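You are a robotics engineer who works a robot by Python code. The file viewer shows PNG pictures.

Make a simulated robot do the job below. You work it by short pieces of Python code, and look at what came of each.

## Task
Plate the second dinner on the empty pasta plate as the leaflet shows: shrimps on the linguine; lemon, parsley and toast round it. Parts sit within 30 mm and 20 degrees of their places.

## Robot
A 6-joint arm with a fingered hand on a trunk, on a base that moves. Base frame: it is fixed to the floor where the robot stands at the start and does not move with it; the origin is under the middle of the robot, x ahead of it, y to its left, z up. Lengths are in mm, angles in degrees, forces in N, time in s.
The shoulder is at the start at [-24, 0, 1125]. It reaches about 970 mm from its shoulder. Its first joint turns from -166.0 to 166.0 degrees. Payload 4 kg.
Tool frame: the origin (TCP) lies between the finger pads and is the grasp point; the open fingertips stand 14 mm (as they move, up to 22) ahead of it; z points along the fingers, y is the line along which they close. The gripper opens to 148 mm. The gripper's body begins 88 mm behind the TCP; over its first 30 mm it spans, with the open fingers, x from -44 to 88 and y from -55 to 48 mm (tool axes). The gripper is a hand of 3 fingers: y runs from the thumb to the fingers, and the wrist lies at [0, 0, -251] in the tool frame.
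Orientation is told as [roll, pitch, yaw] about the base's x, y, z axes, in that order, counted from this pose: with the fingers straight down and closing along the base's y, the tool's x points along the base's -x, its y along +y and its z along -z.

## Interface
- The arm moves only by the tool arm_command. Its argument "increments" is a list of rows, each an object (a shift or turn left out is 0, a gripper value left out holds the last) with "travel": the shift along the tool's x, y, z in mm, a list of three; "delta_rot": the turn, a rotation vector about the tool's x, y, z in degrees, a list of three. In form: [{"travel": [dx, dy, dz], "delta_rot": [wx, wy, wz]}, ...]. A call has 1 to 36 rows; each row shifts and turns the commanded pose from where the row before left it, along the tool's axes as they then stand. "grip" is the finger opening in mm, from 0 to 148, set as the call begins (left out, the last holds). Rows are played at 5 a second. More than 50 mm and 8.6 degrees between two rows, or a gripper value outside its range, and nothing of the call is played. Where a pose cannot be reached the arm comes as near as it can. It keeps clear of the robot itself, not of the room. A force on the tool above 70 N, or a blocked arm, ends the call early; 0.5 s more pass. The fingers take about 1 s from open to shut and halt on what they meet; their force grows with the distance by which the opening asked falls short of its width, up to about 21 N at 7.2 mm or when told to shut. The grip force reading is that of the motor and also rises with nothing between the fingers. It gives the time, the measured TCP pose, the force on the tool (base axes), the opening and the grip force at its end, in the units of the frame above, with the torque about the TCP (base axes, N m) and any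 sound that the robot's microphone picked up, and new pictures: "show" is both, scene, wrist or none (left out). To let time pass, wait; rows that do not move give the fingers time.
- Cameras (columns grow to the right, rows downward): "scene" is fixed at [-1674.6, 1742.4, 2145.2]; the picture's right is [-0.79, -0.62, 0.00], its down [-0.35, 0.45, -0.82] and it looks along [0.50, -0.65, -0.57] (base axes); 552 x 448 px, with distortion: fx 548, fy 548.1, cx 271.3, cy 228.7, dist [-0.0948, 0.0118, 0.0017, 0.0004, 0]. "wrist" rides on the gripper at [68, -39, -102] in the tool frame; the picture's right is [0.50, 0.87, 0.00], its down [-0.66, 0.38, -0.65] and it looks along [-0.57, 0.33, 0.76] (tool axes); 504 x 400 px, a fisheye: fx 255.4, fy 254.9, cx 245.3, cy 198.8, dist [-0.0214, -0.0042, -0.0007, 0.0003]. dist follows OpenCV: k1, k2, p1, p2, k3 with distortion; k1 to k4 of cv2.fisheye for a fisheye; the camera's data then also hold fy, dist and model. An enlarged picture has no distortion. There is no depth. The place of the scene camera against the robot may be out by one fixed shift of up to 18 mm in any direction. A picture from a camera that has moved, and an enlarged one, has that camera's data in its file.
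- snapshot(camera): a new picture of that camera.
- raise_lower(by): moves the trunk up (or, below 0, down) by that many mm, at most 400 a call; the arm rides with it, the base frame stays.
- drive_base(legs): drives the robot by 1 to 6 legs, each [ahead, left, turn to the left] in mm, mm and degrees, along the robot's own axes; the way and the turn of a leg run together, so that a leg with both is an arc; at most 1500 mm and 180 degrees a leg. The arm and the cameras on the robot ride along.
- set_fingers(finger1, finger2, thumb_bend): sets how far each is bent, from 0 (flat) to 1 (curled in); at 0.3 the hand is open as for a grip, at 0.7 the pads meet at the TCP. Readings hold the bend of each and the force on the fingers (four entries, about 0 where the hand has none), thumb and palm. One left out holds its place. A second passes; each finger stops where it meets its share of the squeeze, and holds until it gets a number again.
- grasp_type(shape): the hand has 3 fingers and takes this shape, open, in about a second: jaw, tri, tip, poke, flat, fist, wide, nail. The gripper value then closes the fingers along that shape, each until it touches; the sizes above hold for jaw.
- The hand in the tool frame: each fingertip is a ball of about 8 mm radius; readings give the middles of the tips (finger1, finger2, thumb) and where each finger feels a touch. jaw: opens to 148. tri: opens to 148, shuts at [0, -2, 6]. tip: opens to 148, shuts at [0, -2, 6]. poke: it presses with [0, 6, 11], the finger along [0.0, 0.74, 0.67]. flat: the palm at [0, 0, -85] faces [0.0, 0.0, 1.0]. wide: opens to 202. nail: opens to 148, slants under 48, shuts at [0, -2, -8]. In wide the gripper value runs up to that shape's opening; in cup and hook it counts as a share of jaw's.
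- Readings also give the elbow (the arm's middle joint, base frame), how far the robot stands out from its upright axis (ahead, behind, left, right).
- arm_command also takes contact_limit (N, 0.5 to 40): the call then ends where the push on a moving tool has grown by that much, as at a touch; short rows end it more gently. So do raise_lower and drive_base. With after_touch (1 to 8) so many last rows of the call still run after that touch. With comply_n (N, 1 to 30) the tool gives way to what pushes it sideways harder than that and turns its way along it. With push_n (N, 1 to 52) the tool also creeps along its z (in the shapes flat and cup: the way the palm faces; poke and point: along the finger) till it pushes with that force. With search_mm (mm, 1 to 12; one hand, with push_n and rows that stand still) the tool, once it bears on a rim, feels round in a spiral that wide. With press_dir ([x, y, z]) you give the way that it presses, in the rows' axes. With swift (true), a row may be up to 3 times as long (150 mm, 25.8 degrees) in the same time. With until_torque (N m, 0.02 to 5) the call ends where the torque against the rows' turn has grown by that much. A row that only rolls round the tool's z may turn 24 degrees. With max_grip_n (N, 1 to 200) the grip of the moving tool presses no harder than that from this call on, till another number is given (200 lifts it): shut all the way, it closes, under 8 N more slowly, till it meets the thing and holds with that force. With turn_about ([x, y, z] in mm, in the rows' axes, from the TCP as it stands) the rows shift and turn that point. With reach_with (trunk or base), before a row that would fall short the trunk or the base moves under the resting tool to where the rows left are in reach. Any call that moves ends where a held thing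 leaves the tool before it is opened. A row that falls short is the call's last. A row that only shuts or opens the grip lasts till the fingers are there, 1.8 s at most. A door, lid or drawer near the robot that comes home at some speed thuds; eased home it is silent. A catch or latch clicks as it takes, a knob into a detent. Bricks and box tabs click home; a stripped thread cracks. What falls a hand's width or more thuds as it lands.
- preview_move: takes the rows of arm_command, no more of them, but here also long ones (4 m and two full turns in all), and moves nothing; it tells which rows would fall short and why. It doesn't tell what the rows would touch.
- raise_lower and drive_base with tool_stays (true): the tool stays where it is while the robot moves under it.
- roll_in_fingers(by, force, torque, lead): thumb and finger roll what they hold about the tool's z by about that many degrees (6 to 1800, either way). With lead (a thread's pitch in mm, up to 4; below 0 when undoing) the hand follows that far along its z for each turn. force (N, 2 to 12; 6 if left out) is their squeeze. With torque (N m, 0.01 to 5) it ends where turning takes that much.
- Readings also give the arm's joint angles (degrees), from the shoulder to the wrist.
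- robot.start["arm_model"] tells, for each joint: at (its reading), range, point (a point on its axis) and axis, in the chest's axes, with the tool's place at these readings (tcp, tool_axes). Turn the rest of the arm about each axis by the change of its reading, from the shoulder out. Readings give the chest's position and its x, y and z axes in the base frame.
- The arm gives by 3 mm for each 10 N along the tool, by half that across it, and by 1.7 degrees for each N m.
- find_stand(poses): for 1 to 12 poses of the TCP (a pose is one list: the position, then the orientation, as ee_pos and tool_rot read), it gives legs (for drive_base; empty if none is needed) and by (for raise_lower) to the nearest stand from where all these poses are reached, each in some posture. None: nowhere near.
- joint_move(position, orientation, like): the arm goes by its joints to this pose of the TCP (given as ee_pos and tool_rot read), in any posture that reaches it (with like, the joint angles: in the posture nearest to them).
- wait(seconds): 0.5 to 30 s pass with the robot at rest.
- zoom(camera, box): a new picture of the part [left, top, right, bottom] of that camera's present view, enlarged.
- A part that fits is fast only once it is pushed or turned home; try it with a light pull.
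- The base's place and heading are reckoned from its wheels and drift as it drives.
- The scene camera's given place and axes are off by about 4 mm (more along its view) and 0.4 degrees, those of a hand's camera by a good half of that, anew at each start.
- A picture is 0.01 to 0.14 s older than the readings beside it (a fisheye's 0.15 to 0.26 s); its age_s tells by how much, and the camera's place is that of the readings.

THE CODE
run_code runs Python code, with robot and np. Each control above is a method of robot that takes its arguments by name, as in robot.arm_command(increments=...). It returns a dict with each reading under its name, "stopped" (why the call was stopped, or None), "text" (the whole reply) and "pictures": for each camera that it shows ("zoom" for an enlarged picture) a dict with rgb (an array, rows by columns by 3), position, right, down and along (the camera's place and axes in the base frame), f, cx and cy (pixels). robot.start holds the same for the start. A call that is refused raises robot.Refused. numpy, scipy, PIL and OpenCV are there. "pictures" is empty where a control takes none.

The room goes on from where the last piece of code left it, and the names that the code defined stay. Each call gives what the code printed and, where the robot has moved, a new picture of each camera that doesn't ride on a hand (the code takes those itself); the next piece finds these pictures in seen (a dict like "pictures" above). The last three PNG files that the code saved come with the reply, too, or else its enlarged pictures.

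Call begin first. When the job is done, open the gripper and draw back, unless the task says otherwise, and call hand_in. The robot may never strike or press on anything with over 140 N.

Request:
begin()

```text
The code runs in /workdir/runs/start0.
time: 0.0
ee_pos: [287.1, -192.6, 1130.1]
tool_rot: [0.0, 0.0, 0.0]
contact_force: [-0.2, -0.8, -0.7]
torque: [0.0, -0.02, -0.01]
opening: 148.1
grasp_force: 0.1
shape: jaw
bend: [0.3, 0.3, 0.3]
finger forces: [0.0, 0.0, 0.0, 0.0, 0.1, 0.1]
fingertips: [[71.8, 41.8, 6.2], [-71.1, 40.7, 6.2], [0.3, -81.8, 6.4]]
joint angles: [35.0, -6.2, 0.0, 116.0, 4.9, 64.0, -126.9]
elbow: [24.2, 2.7, 1502.2]
trunk travel left (down, up): [-275.0, 42.0]
robot x, y, heading: [0.9, -0.8, -0.3]
stands out: [370.0, 278.0, 355.0, 283.0]
chest position: [-53.0, 0.7, 1128.6]
chest axes: [[0.9912, 0.0, -0.1322], [0.0, 1.0, 0.0], [0.1322, 0.0, 0.9912]]
at 0 s; pictures: scene
```

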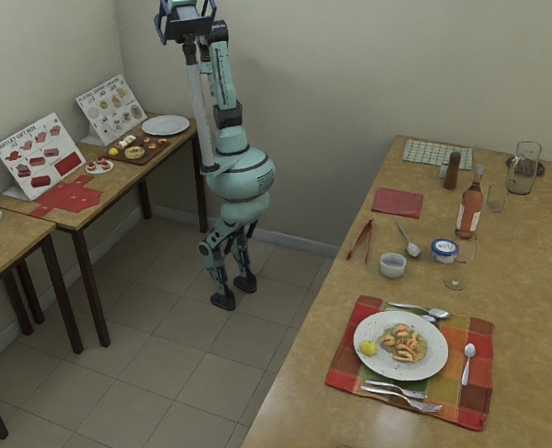

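```python
print(robot.start.keys())
print(robot.start['arm_model'])
from PIL import Image
def save(p,name): Image.fromarray(p['rgb'] if isinstance(p,dict) else p).save(name)
r=robot.zoom(camera='scene',box=[60,60,200,180]); save(r['pictures']['zoom'],'a.png'); print(r['text'])
r=robot.zoom(camera='scene',box=[320,280,500,430]); save(r['pictures']['zoom'],'b.png')
r=robot.snapshot(camera='wrist'); save(r['pictures']['wrist'],'c.png'); print({k:v for k,v in r['pictures']['wrist'].items() if k!='rgb'})
```

```text
dict_keys(['stopped', 'text', 'time', 'ee_pos', 'tool_rot', 'contact_force', 'torque', 'opening', 'grasp_force', 'shape', 'bend', 'finger forces', 'fingertips', 'joint angles', 'elbow', 'trunk travel left (down, up)', 'robot x, y, heading', 'stands out', 'chest position', 'chest axes', 'pictures', 'arm_model'])
{'at': [35.03, -6.18, 0.0, 116.03, 4.86, 63.97, -126.93], 'range': [[-164.0, 164.0], [-84.0, 118.0], [0.0, 0.0], [2.0, 147.0], [-164.0, 164.0], [-115.0, 115.0], [-172.0, 172.0]], 'point': [[30.0, 0.0, -167.5], [30.0, 0.0, 0.0], [20.1, 6.9, 111.7], [28.0, 1.4, 376.3], [123.7, -65.7, 374.5], [304.7, -192.6, 294.7], [314.0, -192.6, 225.3]], 'axis': [[0.0, 0.0, -1.0], [0.574, 0.8188, 0.0], [0.0, 0.0, 0.0], [0.574, 0.8188, 0.0], [0.7701, -0.5399, -0.3397], [0.5955, 0.7994, 0.0796], [0.1326, 0.0, -0.9912]], 'slides': [False, False, False, False, False, False, False], 'tcp': [338.0, -192.6, 46.2], 'tool_axes': [[-0.9912, -0.0001, -0.1326], [-0.0001, 1.0, 0.0], [0.1326, 0.0, -0.9912]]}
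3.61 times; it has an f, cx and cy of its own
{'position': array([ 220.3, -230.2, 1233.4]), 'right': array([-0.5012,  0.8654, -0.0021]), 'down': array([0.6546, 0.3807, 0.6532]), 'along': array([ 0.5661,  0.3259, -0.7572]), 'f': 255.4, 'cx': 245.3, 'cy': 198.8, 'fy': 254.9, 'dist': array([-0.0214, -0.0042, -0.0007,  0.0003]), 'model': 'fisheye', 'age_s': 0.208}
at 0 s; pictures: a.png, b.png, c.png
```

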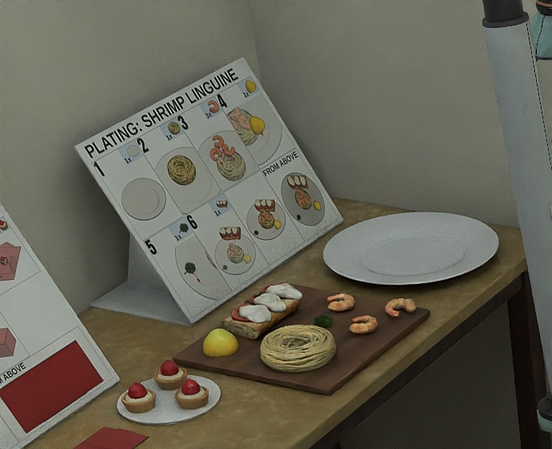

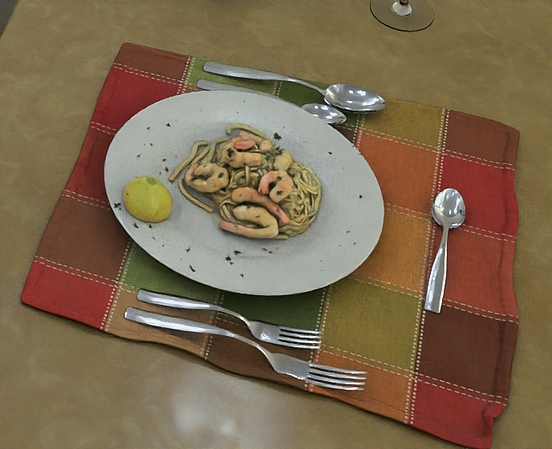

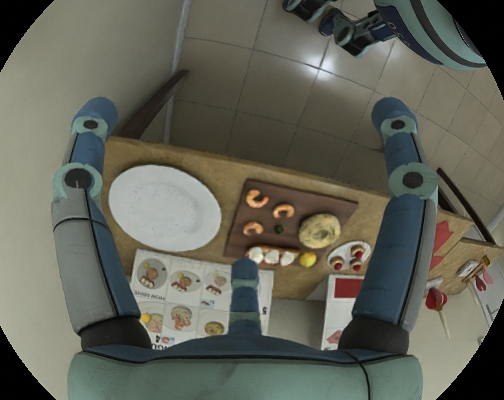

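```python
r=robot.zoom(camera='scene',box=[72,70,152,150]); save(r['pictures']['zoom'],'a.png'); print(r['text'])
r=robot.zoom(camera='wrist',box=[215,170,365,290]); save(np.rot90(r['pictures']['zoom']['rgb'],2),'b.png');print(r['text'])
r=robot.zoom(camera='wrist',box=[120,235,280,365]); save(np.rot90(r['pictures']['zoom']['rgb'],2),'c.png');print(r['text'])
print({k:v for k,v in r['pictures']['zoom'].items() if k!='rgb'})
```

```text
5.40 times; it has an f, cx and cy of its own
2.98 times; it has an f, cx and cy of its own
2.41 times; it has an f, cx and cy of its own
{'position': array([ 220.3, -230.2, 1233.4]), 'right': array([-0.5012,  0.8654, -0.0021]), 'down': array([0.6546, 0.3807, 0.6532]), 'along': array([ 0.5661,  0.3259, -0.7572]), 'f': 614.8, 'cx': 404.0, 'cy': -61.0, 'age_s': 0.208}
at 0 s; pictures: a.png, b.png, c.png
```

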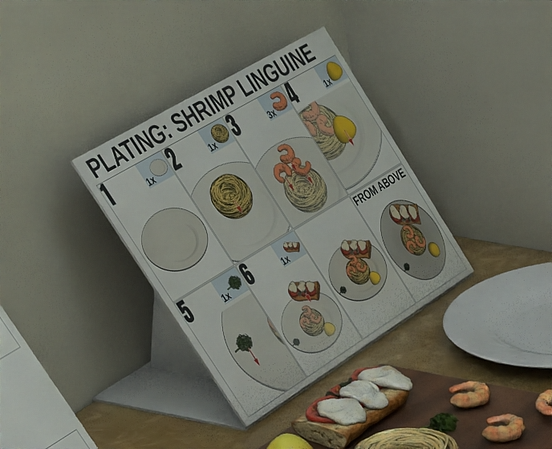

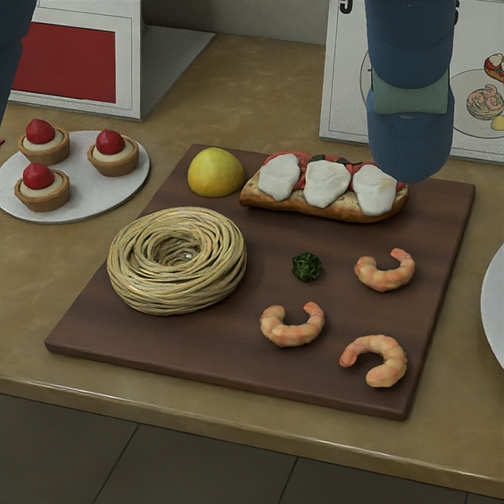

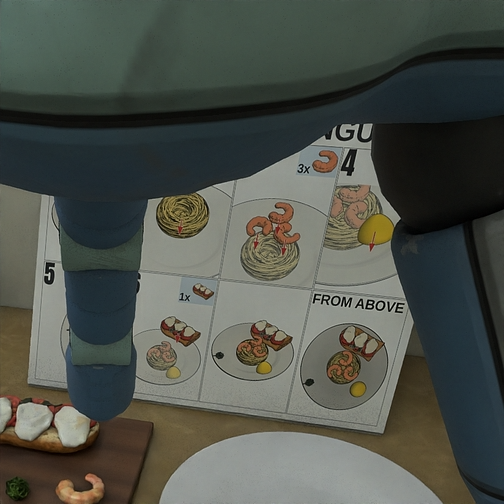

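```python
import cv2
from scipy.spatial.transform import Rotation as Rot
R0=np.diag([-1.,1,-1])
def Rof(rpy): return Rot.from_euler('xyz',rpy,degrees=True).as_matrix()@R0
def rpyof(R): return Rot.from_matrix(R@R0.T).as_euler('xyz',degrees=True)
def meta(p): return {k:v for k,v in p.items() if k!='rgb'}
def ray(p,u,v):
    f=p['f']; fy=p.get('fy',f)
    if 'dist' in p and p['dist'] is not None:
        K=np.array([[f,0,p['cx']],[0,fy,p['cy']],[0,0,1.]])
        pt=np.array([[[u,v]]],float)
        if p.get('model')=='fisheye': x,y=cv2.fisheye.undistortPoints(pt,K,np.array(p['dist'],float))[0,0]
        else: x,y=cv2.undistortPoints(pt,K,np.array(p['dist'],float))[0,0]
    else: x,y=(u-p['cx'])/f,(v-p['cy'])/fy
    d=x*np.array(p['right'])+y*np.array(p['down'])+np.array(p['along'])
    return np.array(p['position'],float),d/np.linalg.norm(d)
def proj(p,X):
    X=np.atleast_2d(np.array(X,float))-np.array(p['position'])
    c=np.stack([X@np.array(p['right']),X@np.array(p['down']),X@np.array(p['along'])],1)
    f=p['f']; fy=p.get('fy',f)
    if 'dist' in p and p['dist'] is not None:
        K=np.array([[f,0,p['cx']],[0,fy,p['cy']],[0,0,1.]])
        if p.get('model')=='fisheye': return cv2.fisheye.projectPoints(c[None],np.zeros(3),np.zeros(3),K,np.array(p['dist'],float))[0][0]
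        return cv2.projectPoints(c,np.zeros(3),np.zeros(3),K,np.array(p['dist'],float))[0][:,0]
    return np.stack([p['cx']+f*c[:,0]/c[:,2],p['cy']+fy*c[:,1]/c[:,2]],1)
def onz(p,u,v,z):
    o,d=ray(p,u,v); return o+d*(z-o[2])/d[2]
def tri(obs):
    A=np.zeros((3,3));b=np.zeros(3);rs=[]
    for p,u,v in obs:
        o,d=ray(p,u,v);M=np.eye(3)-np.outer(d,d);A+=M;b+=M@o;rs.append((o,M))
    X=np.linalg.solve(A,b)
    return X,[round(float(np.linalg.norm(M@(X-o))),1) for o,M in rs]
np.set_printoptions(precision=1,suppress=True)
S0=robot.zoom(camera='scene',box=[60,60,200,180])['pictures']['zoom']
W0=robot.zoom(camera='wrist',box=[215,170,365,290])['pictures']['zoom']
print(meta(S0),meta(W0),W0['rgb'].shape)
H,Wd=W0['rgb'].shape[:2]
fl=lambda u,v:(Wd-1-u,H-1-v)
for n,a,b in [('board near-left',(330,391),(46,343)),('board near right',(430,311),(405,414)),('board far left',(173,359),(194,145)),('parsley',(323,321),(307,265)),('lemon',(220,342),(216,172))]:
    print(n,tri([(S0,*a),(W0,*fl(*b))]))
r=robot.zoom(camera='wrist',box=[128,248,178,298]); save(np.rot90(r['pictures']['zoom']['rgb'],2),'c.png');print(r['text'])
```

```text
{'position': array([-1674.6,  1742.4,  2145.2]), 'right': array([-0.8, -0.6,  0. ]), 'down': array([-0.4,  0.5, -0.8]), 'along': array([ 0.5, -0.6, -0.6]), 'f': 1979.2, 'cx': 796.4, 'cy': 625.6, 'age_s': 0.107} {'position': array([ 220.3, -230.2, 1233.4]), 'right': array([-0.5,  0.9, -0. ]), 'down': array([0.7, 0.4, 0.7]), 'along': array([ 0.6,  0.3, -0.8]), 'f': 761.2, 'cx': 94.9, 'cy': 142.6, 'age_s': 0.208} (504, 504, 3)
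board near-left (array([401.7, 180.4, 811.1]), [13.6, 13.6])
board near right (array([474.7, -81.2, 814.3]), [14.6, 14.6])
board far left (array([653.3, 255.1, 812.5]), [10.8, 10.8])
parsley (array([555.5,  54.7, 826.1]), [12.3, 12.3])
lemon (array([616.9, 195.1, 826.7]), [10.0, 10.0])
7.36 times; it has an f, cx and cy of its own
at 0 s; pictures: c.png
```

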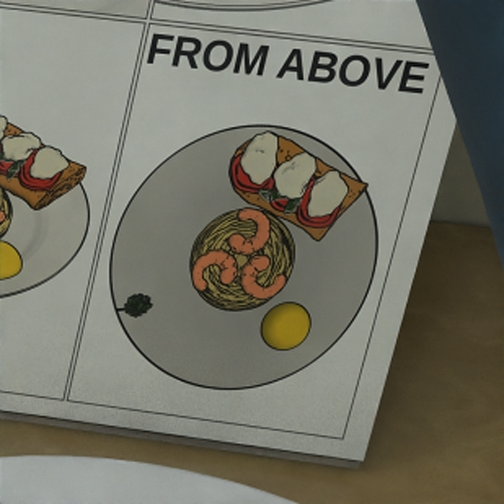

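```python
np.set_printoptions(precision=2,suppress=True)
Wf=robot.snapshot(camera='wrist')['pictures']['wrist']
for n,uv in [('plate c',(165,207)),('plate near',(160,165)),('plate far',(165,251)),('plate right',(109,198)),('plate left',(221,215)),('leaf BR',(136,250)),('leaf BL',(274,271)),('table edge',(120,138)),('table edge',(380,193))]:
    print(n,onz(Wf,*uv,805))
Sz=robot.zoom(camera='scene',box=[72,70,152,150])['pictures']['zoom']
for n,uv in [('BL',(246,425)),('BR',(474,269))]: print(n,onz(Sz,*uv,800))
for n,uv in [('TL',(72,160)),('TR',(325,27))]:
    for z in (980,1000,1020,1040): print(n,onz(Sz,*uv,z))
st={'r':robot.start}
def pose():
    r=st['r']; return np.array(r['ee_pos'],float),Rof(r['tool_rot'])
def brief(r):
    print('t',r.get('time'),'pos',r['ee_pos'],'rot',r['tool_rot'],'F',r['contact_force'],'open',r['opening'],'gf',r['grasp_force'],'ff',r['finger forces'],'stop',r['stopped'])
def rows_to(P,R=None,step=40,astep=7,p0=None,Rs=None,n=None):
    if p0 is None: p0,Rs=pose()
    if R is None: R=Rs
    P=np.array(P,float)
    rv=Rot.from_matrix(Rs.T@R).as_rotvec()
    if n is None: n=max(1,int(np.ceil(np.linalg.norm(P-p0)/step)),int(np.ceil(np.degrees(np.linalg.norm(rv))/astep)))
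    rows=[];Rc=Rs.copy()
    for i in range(n):
        rows.append({'travel':(Rc.T@(P-p0)/n).tolist(),'delta_rot':np.degrees(rv/n).tolist()})
        Rc=Rc@Rot.from_rotvec(rv/n).as_matrix()
    return rows
def go(P,R=None,step=40,astep=7,quiet=False,**kw):
    rows=rows_to(P,R,step,astep)
    for i in range(0,len(rows),36):
        r=robot.arm_command(increments=rows[i:i+36],**kw); st['r']=r
        if r['stopped']: break
    if not quiet: brief(r)
    return r
def prev(P,R=None):
    r=robot.preview_move(increments=rows_to(P,R,100,20)); print(r['text']); return r
print(robot.start['text'])
```

```text
plate c [ 658.41 -197.31  805.  ]
plate near [ 549.26 -245.43  805.  ]
plate far [ 828.03 -145.71  805.  ]
plate right [ 707.51 -338.04  805.  ]
plate left [613.07 -70.   805.  ]
leaf BR [ 878.57 -225.95  805.  ]
leaf BL [749.78 176.98 805.  ]
table edge [ 527.18 -346.36  805.  ]
table edge [361.41 225.49 805.  ]
BL [729.24 157.17 800.  ]
BR [ 845.88 -249.04  800.  ]
TL [1058.59   86.73  980.  ]
TL [1011.68  115.14 1000.  ]
TL [ 964.76  143.56 1020.  ]
TL [ 917.85  171.98 1040.  ]
TR [1179.01 -345.81  980.  ]
TR [1130.03 -309.96 1000.  ]
TR [1081.05 -274.12 1020.  ]
TR [1032.07 -238.28 1040.  ]
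time: 0.0
ee_pos: [287.1, -192.6, 1130.1]
tool_rot: [0.0, 0.0, 0.0]
contact_force: [-0.2, -0.8, -0.7]
torque: [0.0, -0.02, -0.01]
opening: 148.1
grasp_force: 0.1
shape: jaw
bend: [0.3, 0.3, 0.3]
finger forces: [0.0, 0.0, 0.0, 0.0, 0.1, 0.1]
fingertips: [[71.8, 41.8, 6.2], [-71.1, 40.7, 6.2], [0.3, -81.8, 6.4]]
joint angles: [35.0, -6.2, 0.0, 116.0, 4.9, 64.0, -126.9]
elbow: [24.2, 2.7, 1502.2]
trunk travel left (down, up): [-275.0, 42.0]
robot x, y, heading: [0.9, -0.8, -0.3]
stands out: [370.0, 278.0, 355.0, 283.0]
chest position: [-53.0, 0.7, 1128.6]
chest axes: [[0.9912, 0.0, -0.1322], [0.0, 1.0, 0.0], [0.1322, 0.0, 0.9912]]
at 0 s; pictures: 012_zoom.png
```

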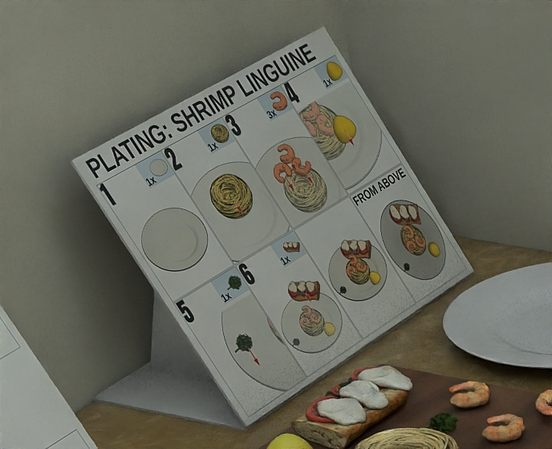

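```python
def Rz(a): return Rot.from_euler('z',a,degrees=True).as_matrix()
def Rax(ax,a): ax=np.array(ax,float); return Rot.from_rotvec(ax/np.linalg.norm(ax)*np.radians(a)).as_matrix()
ea=np.array([np.cos(np.radians(16.5)),np.sin(np.radians(16.5)),0]); el=np.array([-ea[1],ea[0],0])
Rv=Rax(el,-20)@Rz(-13.5)@R0
print(Rv[:,2], Rv@np.array([-.57,.33,.76]))
prev([650,-70,1110],Rv)
```

```text
[ 0.33  0.1  -0.94] [ 0.84  0.25 -0.49]
every row is in reach
fingertips at the last pose, as now bent (base frame): [[595.0, -12.0, 1091.0], [726.0, -48.0, 1133.0], [635.0, -148.0, 1091.0]]
at 0 s; pictures: scene
```

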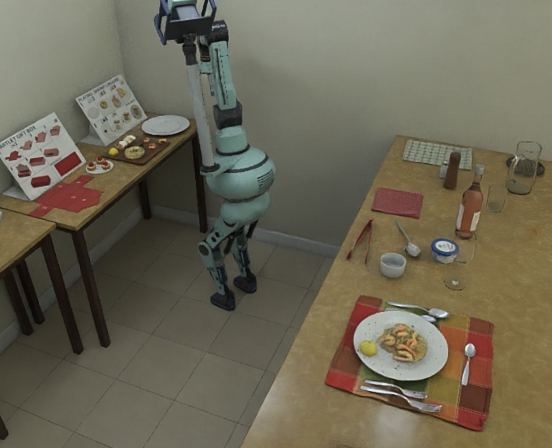

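```python
Rv=Rax(el,-30)@Rz(-13.5)@R0
go([680,-70,1130],Rv)
robot.wait(seconds=0.5)
W1=robot.snapshot(camera='wrist')['pictures']['wrist']; save(np.rot90(W1['rgb'],2),'a.png'); print(meta(W1))
```

```text
t 2.7 pos [680.5, -68.6, 1132.1] rot [16.1, -25.3, -17.3] F [0.3, 0.7, -0.3] open 148.1 gf 0.1 ff [0.1, 0.0, 0.0, 0.0, 0.0, 0.0] stop None
{'position': array([ 565.5, -101. , 1182.7]), 'right': array([-0.28,  0.96,  0.  ]), 'down': array([0.31, 0.09, 0.94]), 'along': array([ 0.91,  0.27, -0.33]), 'f': 255.4, 'cx': 245.3, 'cy': 198.8, 'fy': 254.9, 'dist': array([-0.02, -0.  , -0.  ,  0.  ]), 'model': 'fisheye', 'age_s': 0.201}
at 3 s; pictures: scene, a.png
```

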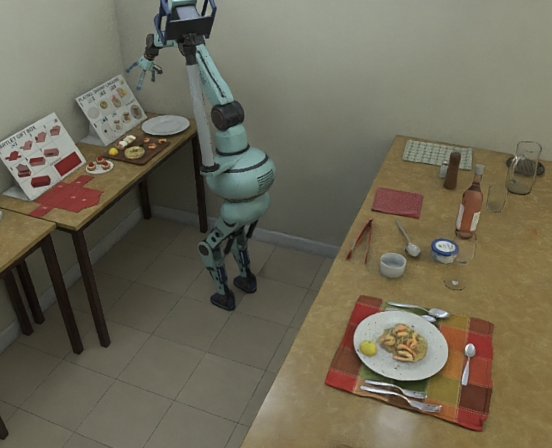

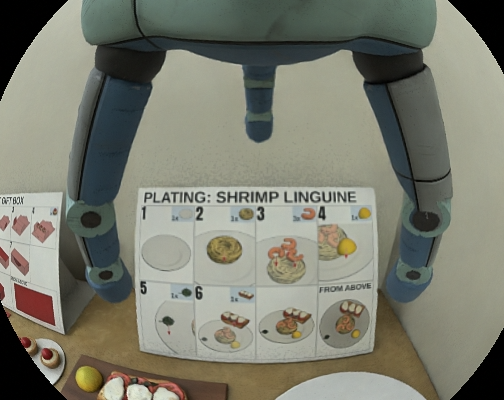

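```python
def zr(box,name=None):
    # box in 180deg-rotated picture coordinates
    l,t,r_,b=box
    p=robot.zoom(camera='wrist',box=[503-r_,399-b,503-l,399-t])['pictures']['zoom']
    if name: save(np.rot90(p['rgb'],2),name)
    return p
ZA=zr([130,170,390,370]); 
def tile(ps,name,cols=2):
    ims=[np.rot90(p['rgb'],2) if isinstance(p,dict) else p for p in ps]
    h=max(i.shape[0] for i in ims); w=max(i.shape[1] for i in ims)
    rows=(len(ims)+cols-1)//cols
    out=np.zeros((h*rows,w*cols,3),np.uint8)
    for k,i in enumerate(ims): out[k//cols*h:k//cols*h+i.shape[0],k%cols*w:k%cols*w+i.shape[1]]=i
    save(out,name)
P12=[zr([135,200,215,285]),zr([185,200,265,285]),zr([247,200,327,285]),zr([305,200,385,285])]
tile(P12,'a.png')
P56=[zr([132,280,212,362]),zr([185,280,265,362]),zr([247,280,327,362]),zr([305,280,385,362])]
tile(P56,'b.png')
save(np.rot90(ZA['rgb'],2),'c.png')
```

```text
at 3 s; pictures: a.png, b.png, c.png
```

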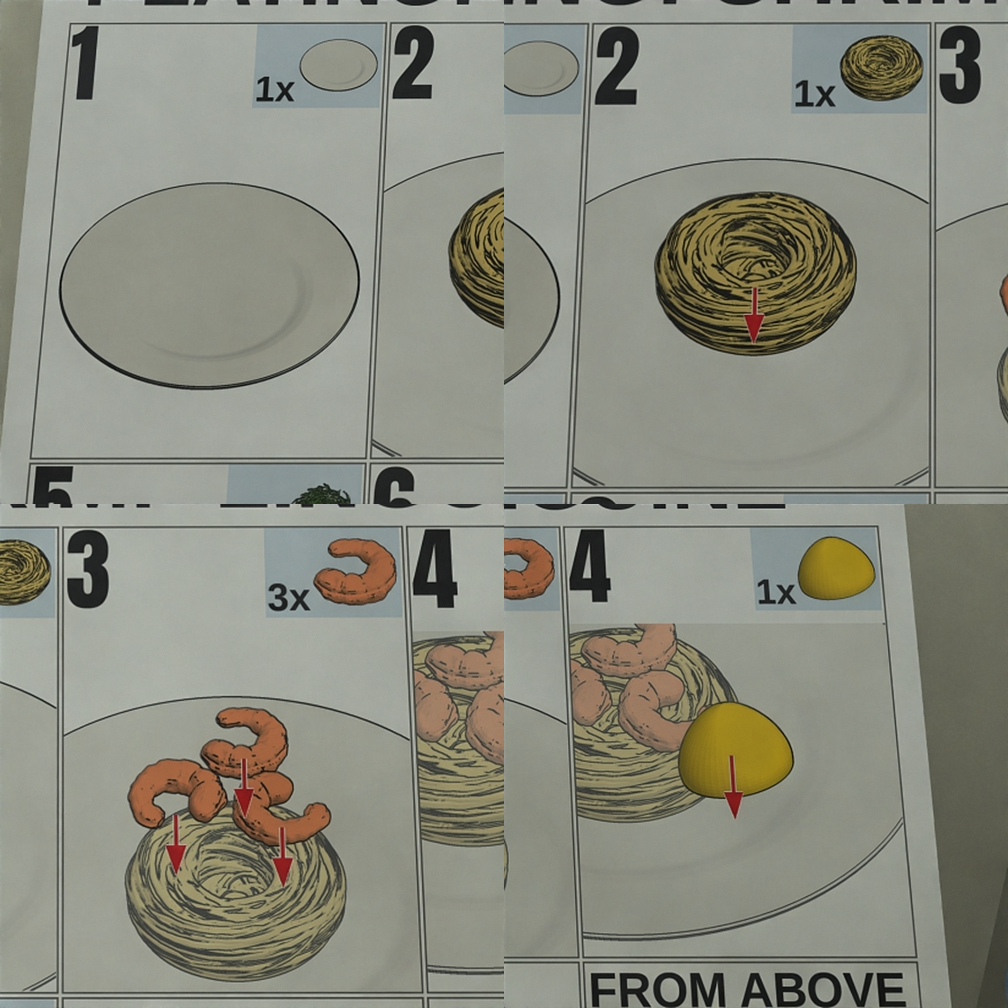

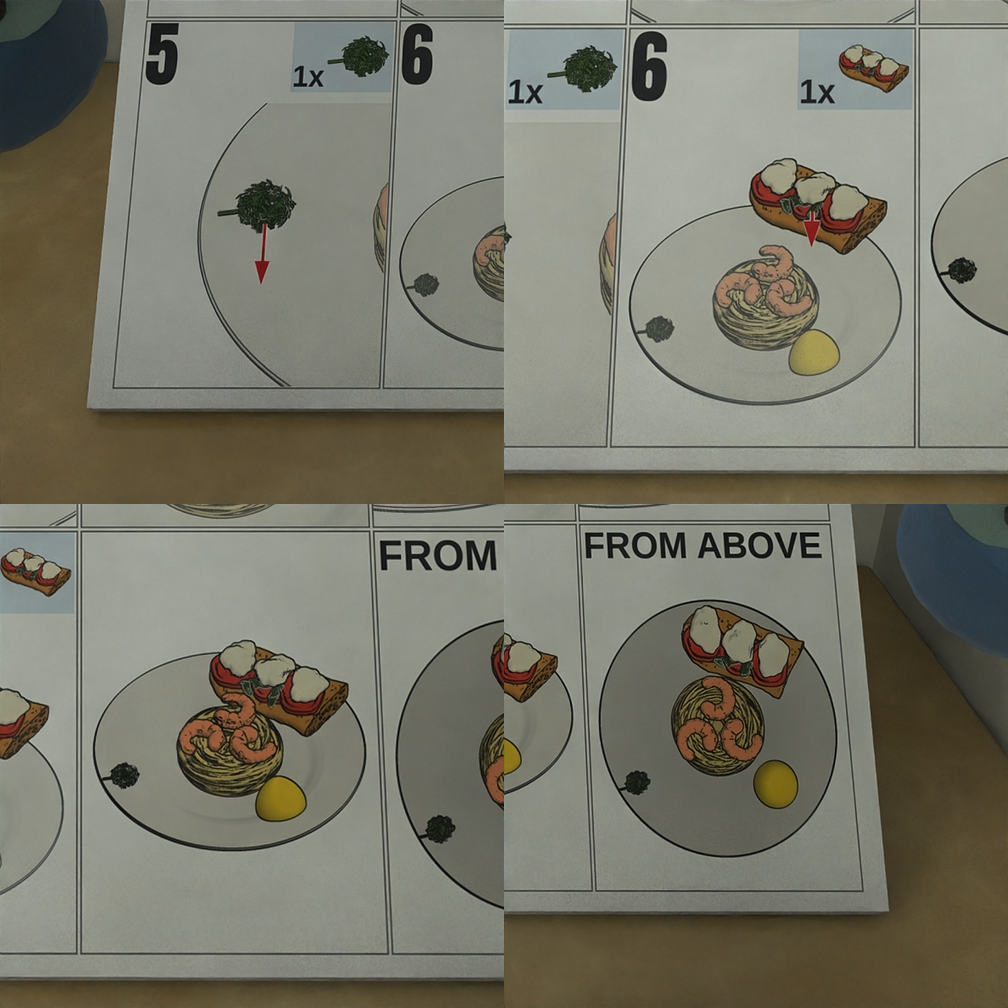

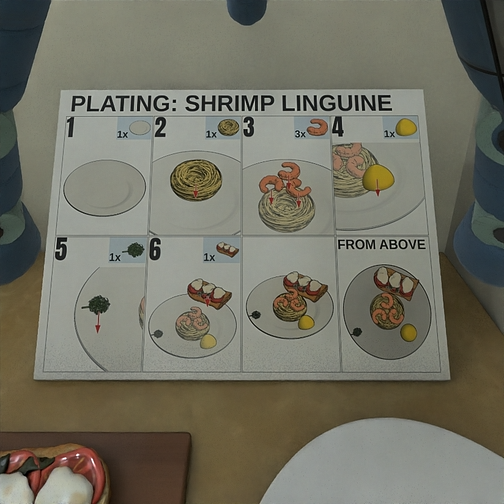

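```python
def F(p,u,v):
    h,w=p['rgb'].shape[:2]; return (p,w-1-u,h-1-v)
print(onz(*F(ZA,35,380),800),onz(*F(ZA,450,380),800))
Rv=Rax(el,-12)@Rz(-13.5)@R0
go([740,-190,1020],Rv)
robot.wait(seconds=0.5)
W2=robot.snapshot(camera='wrist')['pictures']['wrist']; save(np.rot90(W2['rgb'],2),'a.png'); print(meta(W2))
```

```text
[753.36 180.55 800.  ] [ 872.49 -226.98  800.  ]
t 4.7 pos [725.5, -161.8, 1046.6] rot [8.1, -14.3, -14.4] F [0.8, 0.9, 0.3] open 148.1 gf 0.1 ff [0.0, 0.0, 0.0, 0.0, 0.0, 0.0] stop None
{'position': array([ 626.2, -190.6, 1121.9]), 'right': array([-0.29,  0.96, -0.  ]), 'down': array([0.52, 0.16, 0.84]), 'along': array([ 0.81,  0.24, -0.54]), 'f': 255.4, 'cx': 245.3, 'cy': 198.8, 'fy': 254.9, 'dist': array([-0.02, -0.  , -0.  ,  0.  ]), 'model': 'fisheye', 'age_s': 0.227}
at 5 s; pictures: scene, a.png
```

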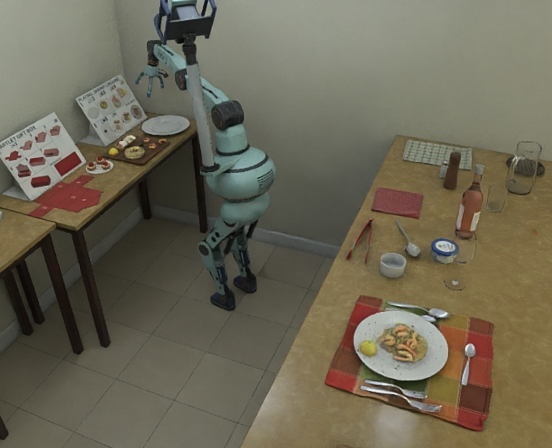

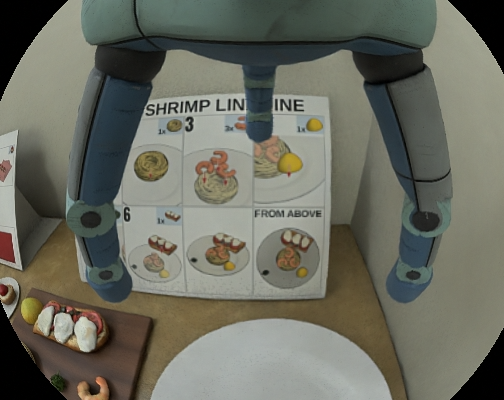

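```python
print(st['r']['text'])
ZB=zr([243,200,340,305],'a.png')
ZC=zr([253,226,323,292],'b.png')
ZD=zr([182,140,252,210],'c.png')
```

```text
time: 4.7
ee_pos: [725.5, -161.8, 1046.6]
tool_rot: [8.1, -14.3, -14.4]
contact_force: [0.8, 0.9, 0.3]
torque: [0.02, -0.01, 0.02]
opening: 148.1
grasp_force: 0.1
shape: jaw
bend: [0.3, 0.3, 0.3]
finger forces: [0.0, 0.0, 0.0, 0.0, 0.0, 0.0]
fingertips: [[71.8, 41.8, 6.2], [-71.1, 40.7, 6.2], [0.3, -81.8, 6.4]]
joint angles: [15.5, 65.4, 0.0, 9.1, 10.4, 84.0, -91.6]
elbow: [333.0, -95.5, 1199.2]
out of reach, approached as far as the arm can: row 4 (row 4: the arm is stretched; short by 6.0 mm and 1.0 degrees)
joints allow a turn about the tool's z of: [260.0, -80.0]
trunk travel left (down, up): [-275.0, 42.0]
robot x, y, heading: [0.9, -0.8, -0.3]
stands out: [815.0, 278.0, 355.0, 260.0]
chest position: [-53.0, 0.8, 1128.6]
chest axes: [[0.9912, 0.0, -0.1322], [0.0, 1.0, -0.0001], [0.1322, 0.0001, 0.9912]]
at 5 s; pictures: a.png, b.png, c.png
```

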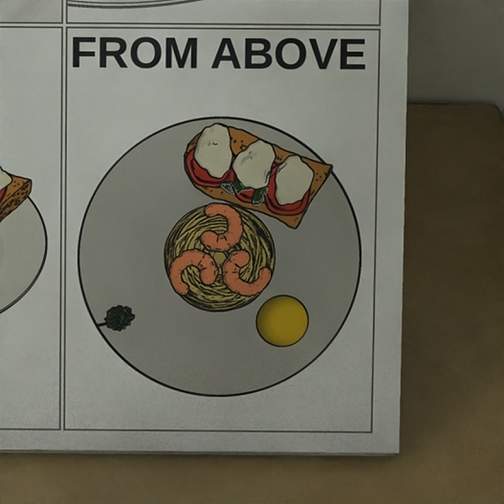

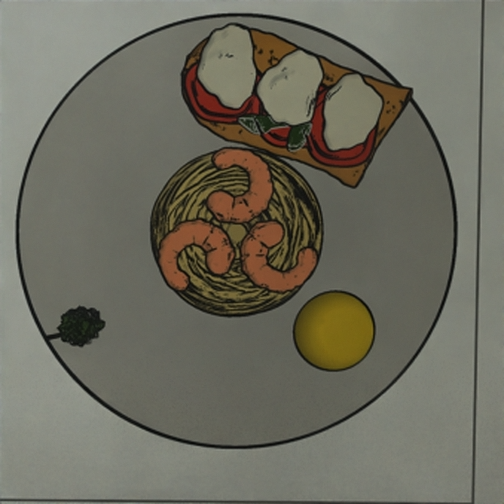

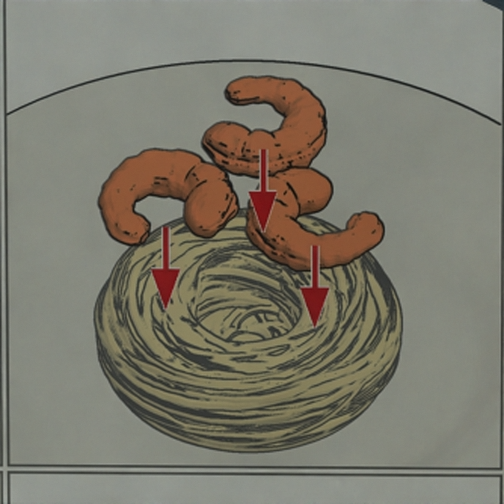

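```python
im=np.ascontiguousarray(np.rot90(ZB['rgb'],2))
# leaflet plane by triangulation of panel corners
ZE=P56[3]
cs=[tri([F(ZB,*a),F(ZE,*b)]) for a,b in [((66,28),(578-504,527-504)),((379,29),(832-504,527-504)),((372,432),(863-504,891-504)),((64,429),(595-504,891-504))]]
for c in cs: print(c)
C=np.array([c[0] for c in cs]); print([np.linalg.norm(C[i]-C[(i+1)%4]) for i in range(4)])
wd=(np.linalg.norm(C[0]-C[1])+np.linalg.norm(C[2]-C[3]))/2; ht=(np.linalg.norm(C[1]-C[2])+np.linalg.norm(C[3]-C[0]))/2
Hm=cv2.getPerspectiveTransform(np.float32([(66,28),(379,29),(372,432),(64,429)]),np.float32([(0,0),(1000,0),(1000,1000*ht/wd),(0,1000*ht/wd)]))
rect=cv2.warpPerspective(im,Hm,(1000,int(1000*ht/wd)),flags=cv2.INTER_CUBIC)
save(np.clip(rect*1.5,0,255).astype(np.uint8),'a.png')
Rd=Rz(-13.5)@R0
go([520,20,1060],Rax(el,15)@Rd)
robot.wait(seconds=0.5)
W3=robot.snapshot(camera='wrist')['pictures']['wrist']; save(np.rot90(W3['rgb'],2),'b.png'); print(meta(W3))
```

```text
(array([ 902.98, -101.23,  924.61]), [0.1, 0.1])
(array([ 925.48, -196.78,  928.61]), [0.1, 0.1])
(array([ 867.94, -215.36,  812.67]), [0.5, 0.5])
(array([ 840.62, -119.57,  811.87]), [0.4, 0.4])
[np.float64(98.24344792981776), np.float64(130.7552796506114), np.float64(99.61024735987539), np.float64(130.13398483693402)]
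t 7.3 pos [519.6, 20.5, 1057.0] rot [-7.5, 12.9, -14.3] F [-0.2, -0.8, 0.4] open 148.1 gf 0.0 ff [0.0, 0.0, 0.1, 0.0, 0.0, 0.1] stop None
{'position': array([ 472.7,    8.7, 1175.9]), 'right': array([-0.28,  0.96,  0.  ]), 'down': array([0.86, 0.25, 0.44]), 'along': array([ 0.42,  0.13, -0.9 ]), 'f': 255.4, 'cx': 245.3, 'cy': 198.8, 'fy': 254.9, 'dist': array([-0.02, -0.  , -0.  ,  0.  ]), 'model': 'fisheye', 'age_s': 0.21}
at 8 s; pictures: scene, a.png, b.png
```

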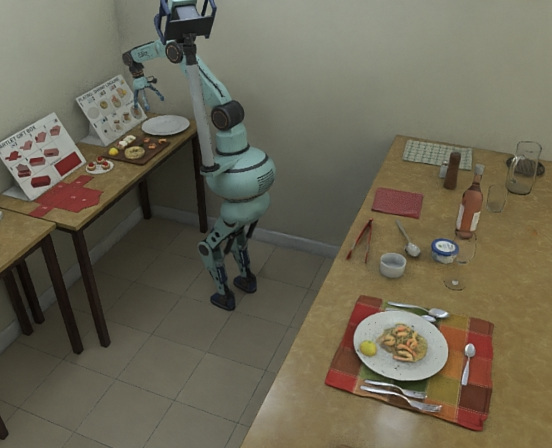

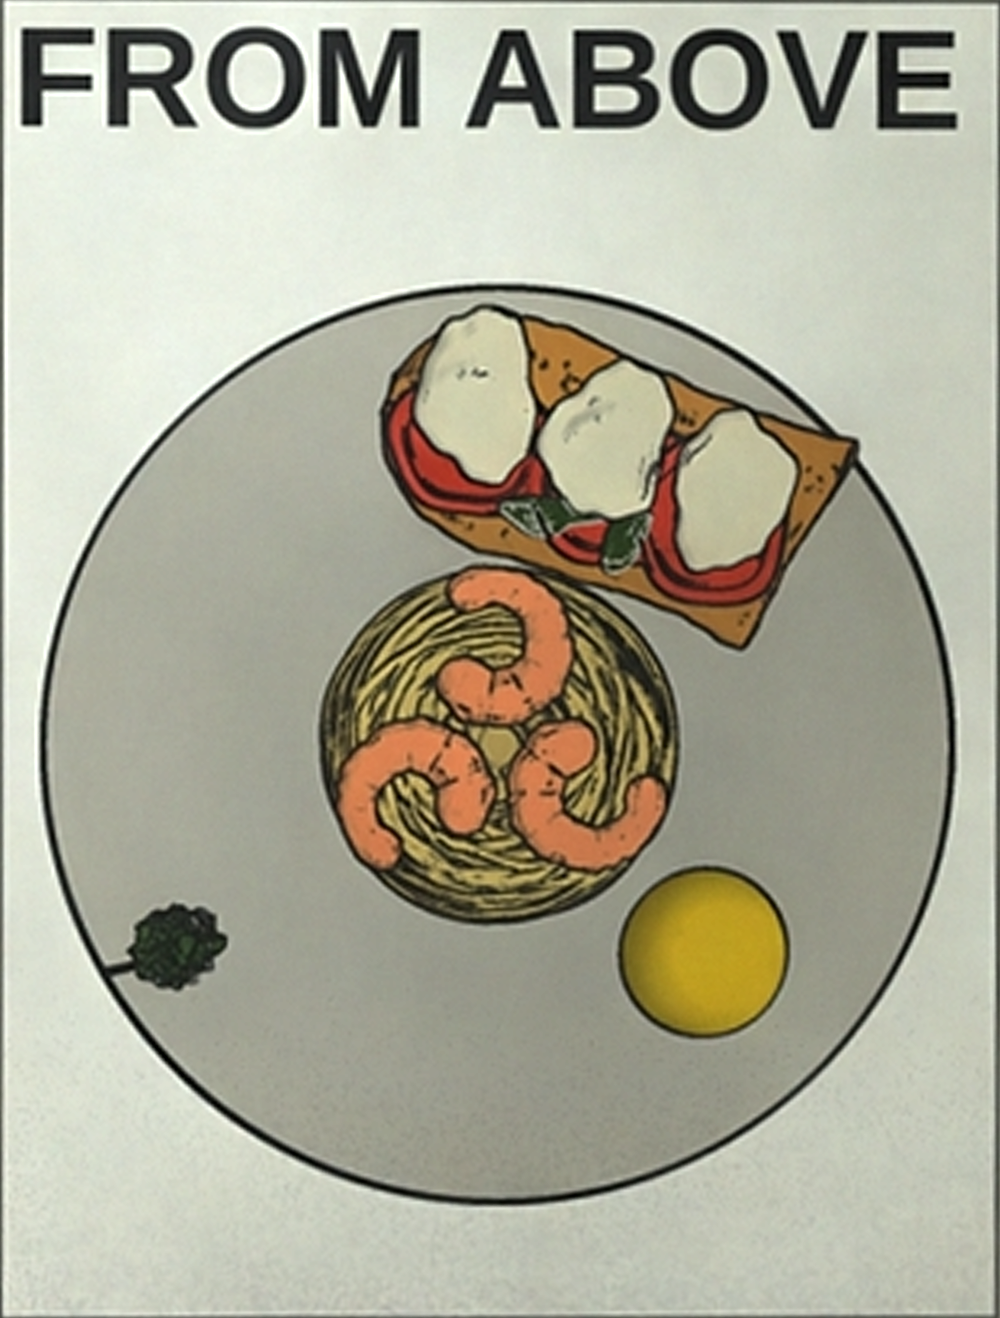

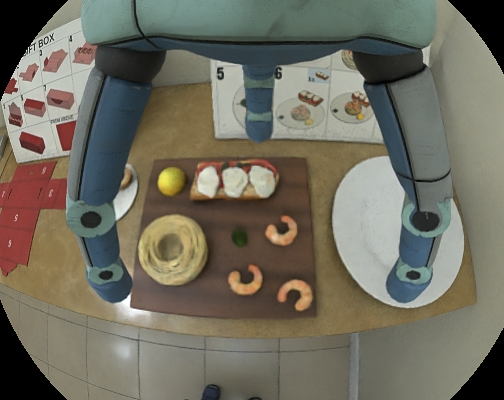

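```python
Z3=zr([125,145,325,330],'a.png')
r=robot.zoom(camera='scene',box=[60,0,320,320]); save(r['pictures']['zoom'],'b.png')
poses=[[660,-200,840,0,0,0],[760,-200,840,0,0,0],[640,-290,840,0,0,0],[640,200,840,0,0,0],[470,-50,830,0,0,0],[480,160,830,0,0,0],[760,-200,950,0,0,0]]
print(robot.find_stand(poses=poses)['text'])
print(st['r']['text'])
```

```text
legs: [[225.0, -150.0, 0.0]]
by: 0.0
time: 7.3
ee_pos: [519.6, 20.5, 1057.0]
tool_rot: [-7.5, 12.9, -14.3]
contact_force: [-0.2, -0.8, 0.4]
torque: [-0.01, -0.01, -0.03]
opening: 148.1
grasp_force: 0.0
shape: jaw
bend: [0.3, 0.3, 0.3]
finger forces: [0.0, 0.0, 0.1, 0.0, 0.0, 0.1]
fingertips: [[71.8, 41.8, 6.2], [-71.1, 40.7, 6.2], [0.3, -81.8, 6.4]]
joint angles: [-3.9, 32.7, 0.0, 70.5, -3.7, 83.8, -71.7]
elbow: [244.8, 17.3, 1385.7]
joints allow a turn about the tool's z of: [240.0, -100.0]
trunk travel left (down, up): [-275.0, 42.0]
robot x, y, heading: [0.9, -0.8, -0.3]
stands out: [633.0, 278.0, 355.0, 260.0]
chest position: [-52.9, 0.7, 1128.6]
chest axes: [[0.9912, -0.0001, -0.1323], [0.0001, 1.0, 0.0], [0.1323, 0.0, 0.9912]]
at 8 s; pictures: scene, a.png, b.png
```

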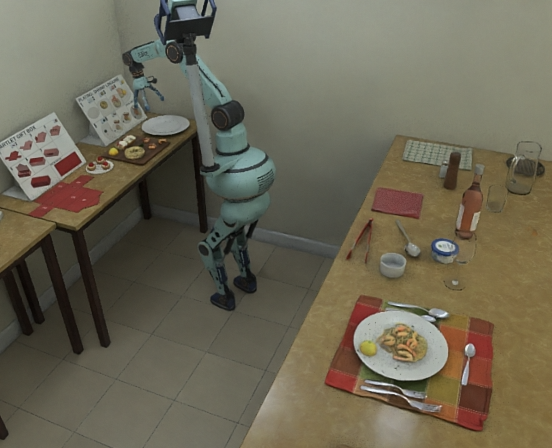

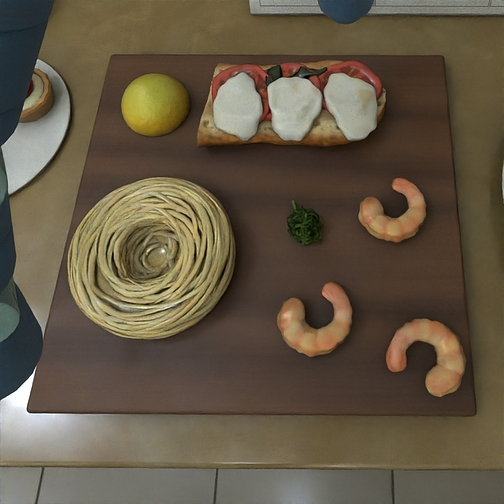

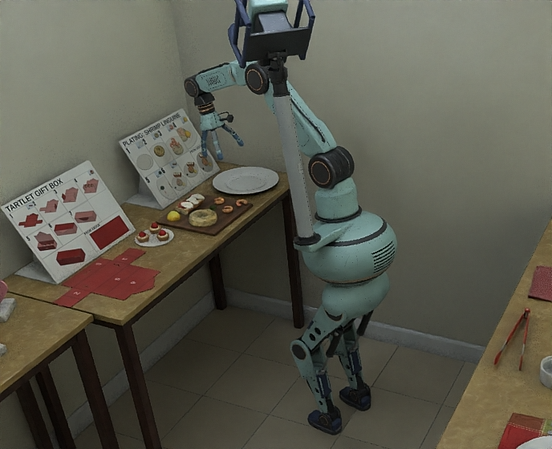

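```python
r=robot.drive_base(legs=[[160,0,0]]); st['r']=r; print(r['text'])
go([560,30,1040],Rax(el,25)@Rd)
robot.wait(seconds=0.5)
W4=robot.snapshot(camera='wrist')['pictures']['wrist']; save(np.rot90(W4['rgb'],2),'b.png'); print(meta(W4))
print(st['r']['text'])
```

```text
time: 9.6
ee_pos: [681.1, 18.2, 1056.7]
tool_rot: [-7.3, 13.0, -14.3]
contact_force: [0.2, 0.1, 0.2]
torque: [0.01, 0.03, 0.03]
opening: 148.1
grasp_force: 0.0
shape: jaw
bend: [0.3, 0.3, 0.3]
finger forces: [0.0, 0.0, 0.1, 0.1, 0.1, 0.1]
fingertips: [[71.8, 41.8, 6.2], [-71.1, 40.7, 6.2], [0.3, -81.8, 6.4]]
joint angles: [-3.8, 32.8, 0.0, 70.4, -3.6, 83.9, -71.9]
elbow: [406.9, 14.8, 1384.7]
trunk travel left (down, up): [-275.0, 42.0]
robot x, y, heading: [161.8, -1.0, -0.3]
stands out: [634.0, 278.0, 355.0, 260.0]
chest position: [106.0, -2.6, 1129.0]
chest axes: [[0.9912, -0.0003, -0.1327], [0.0003, 1.0, 0.0], [0.1327, 0.0, 0.9912]]
t 10.9 pos [558.8, 30.8, 1038.0] rot [-13.2, 21.1, -15.9] F [0.5, -0.1, -0.2] open 148.1 gf 0.0 ff [0.0, 0.0, 0.0, 0.0, 0.0, 0.0] stop None
{'position': array([ 532.5,   25.1, 1165. ]), 'right': array([-0.29,  0.96, -0.  ]), 'down': array([0.92, 0.28, 0.27]), 'along': array([ 0.26,  0.08, -0.96]), 'f': 255.4, 'cx': 245.3, 'cy': 198.8, 'fy': 254.9, 'dist': array([-0.02, -0.  , -0.  ,  0.  ]), 'model': 'fisheye', 'age_s': 0.2}
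time: 10.9
ee_pos: [558.8, 30.8, 1038.0]
tool_rot: [-13.2, 21.1, -15.9]
contact_force: [0.5, -0.1, -0.2]
torque: [0.03, -0.01, 0.04]
opening: 148.1
grasp_force: 0.0
shape: jaw
bend: [0.3, 0.3, 0.3]
finger forces: [0.0, 0.0, 0.0, 0.0, 0.0, 0.0]
fingertips: [[71.8, 41.8, 6.2], [-71.1, 40.7, 6.2], [0.3, -81.8, 6.4]]
joint angles: [-7.3, 22.6, 0.0, 94.2, -5.1, 80.2, -67.1]
elbow: [354.2, 17.4, 1433.3]
joints allow a turn about the tool's z of: [240.0, -100.0]
trunk travel left (down, up): [-275.0, 42.0]
robot x, y, heading: [162.2, -1.0, -0.3]
stands out: [556.0, 278.0, 355.0, 260.0]
chest position: [105.9, -2.6, 1129.0]
chest axes: [[0.9912, -0.0003, -0.1322], [0.0003, 1.0, 0.0], [0.1322, -0.0001, 0.9912]]
at 11 s; pictures: scene, b.png
```

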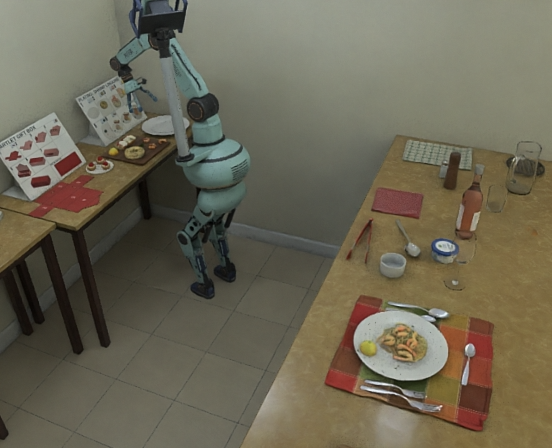

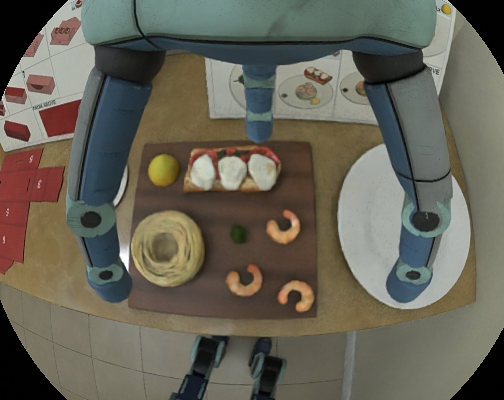

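```python
def snap():
    return robot.snapshot(camera='wrist')['pictures']['wrist']
def look(X,rad,W=None):
    W=W or snap()
    X=np.array(X,float)
    d=X-W['position']; d/=np.linalg.norm(d)
    a=np.cross(d,W['down']);a/=np.linalg.norm(a);b=np.cross(d,a)
    uv=proj(W,[X+rad*a,X-rad*a,X+rad*b,X-rad*b])
    l,t=uv.min(0);r_,b_=uv.max(0)
    box=[int(max(0,l)),int(max(0,t)),int(min(503,r_+1)),int(min(399,b_+1))]
    return robot.zoom(camera='wrist',box=box)['pictures']['zoom']
def T(a,r,z=0): return a*ea-r*el+np.array([0,0,z])   # table coords: ahead, right
def Ti(X): X=np.array(X,float); return np.array([X@ea,-X@el,X[2]])
def ortho(p,c,half,z,n=700,grid=20):
    a,r=c
    s=2*half/n
    jj,ii=np.meshgrid(np.arange(n),np.arange(n))
    A=a+half-(ii+.5)*s; Rr=r-half+(jj+.5)*s
    X=A[...,None]*ea-Rr[...,None]*el+np.array([0,0,z])
    uv=proj(p,X.reshape(-1,3)).reshape(n,n,2).astype(np.float32)
    im=cv2.remap(p['rgb'],uv[...,0],uv[...,1],cv2.INTER_CUBIC)
    im=np.clip(im*1.25,0,255).astype(np.uint8)
    if grid:
        ov=im.copy()
        for g in np.arange(np.ceil((a-half)/grid)*grid,a+half,grid):
            i=int((a+half-g)/s); cv2.line(ov,(0,i),(n,i),(0,255,255),1); cv2.putText(im,str(int(g)),(2,i-2),0,0.4,(255,255,0),1);cv2.putText(ov,str(int(g)),(2,i-2),0,0.4,(255,255,0),1)
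        for g in np.arange(np.ceil((r-half)/grid)*grid,r+half,grid):
            j=int((g-r+half)/s); cv2.line(ov,(j,0),(j,n),(0,255,255),1); cv2.putText(im,str(int(g)),(j+2,n-4),0,0.4,(255,255,0),1);cv2.putText(ov,str(int(g)),(j+2,n-4),0,0.4,(255,255,0),1)
        im=cv2.addWeighted(im,.75,ov,.25,0)
    return im
B4=look([550,60,815],165,W4)
go([680,60,1040],Rax(el,35)@Rd); robot.wait(seconds=0.5)
W5=snap(); B5=look([550,60,815],165,W5)
go([650,-200,1060],Rax(el,25)@Rd); robot.wait(seconds=0.5)
W6=snap(); P6=look([660,-200,815],165,W6)
tile([B4,B5,W6,P6],'a.png')
```

```text
t 12.6 pos [682.3, 59.4, 1042.1] rot [-19.4, 30.1, -18.8] F [1.4, 0.5, 1.0] open 148.1 gf 0.0 ff [0.0, 0.0, 0.0, 0.0, 0.1, 0.0] stop None
t 14.9 pos [648.4, -200.0, 1061.0] rot [-13.0, 21.4, -15.9] F [0.0, -0.5, 0.5] open 148.1 gf 0.1 ff [0.0, 0.1, 0.0, 0.1, 0.1, 0.0] stop None
at 15 s; pictures: scene, a.png
```

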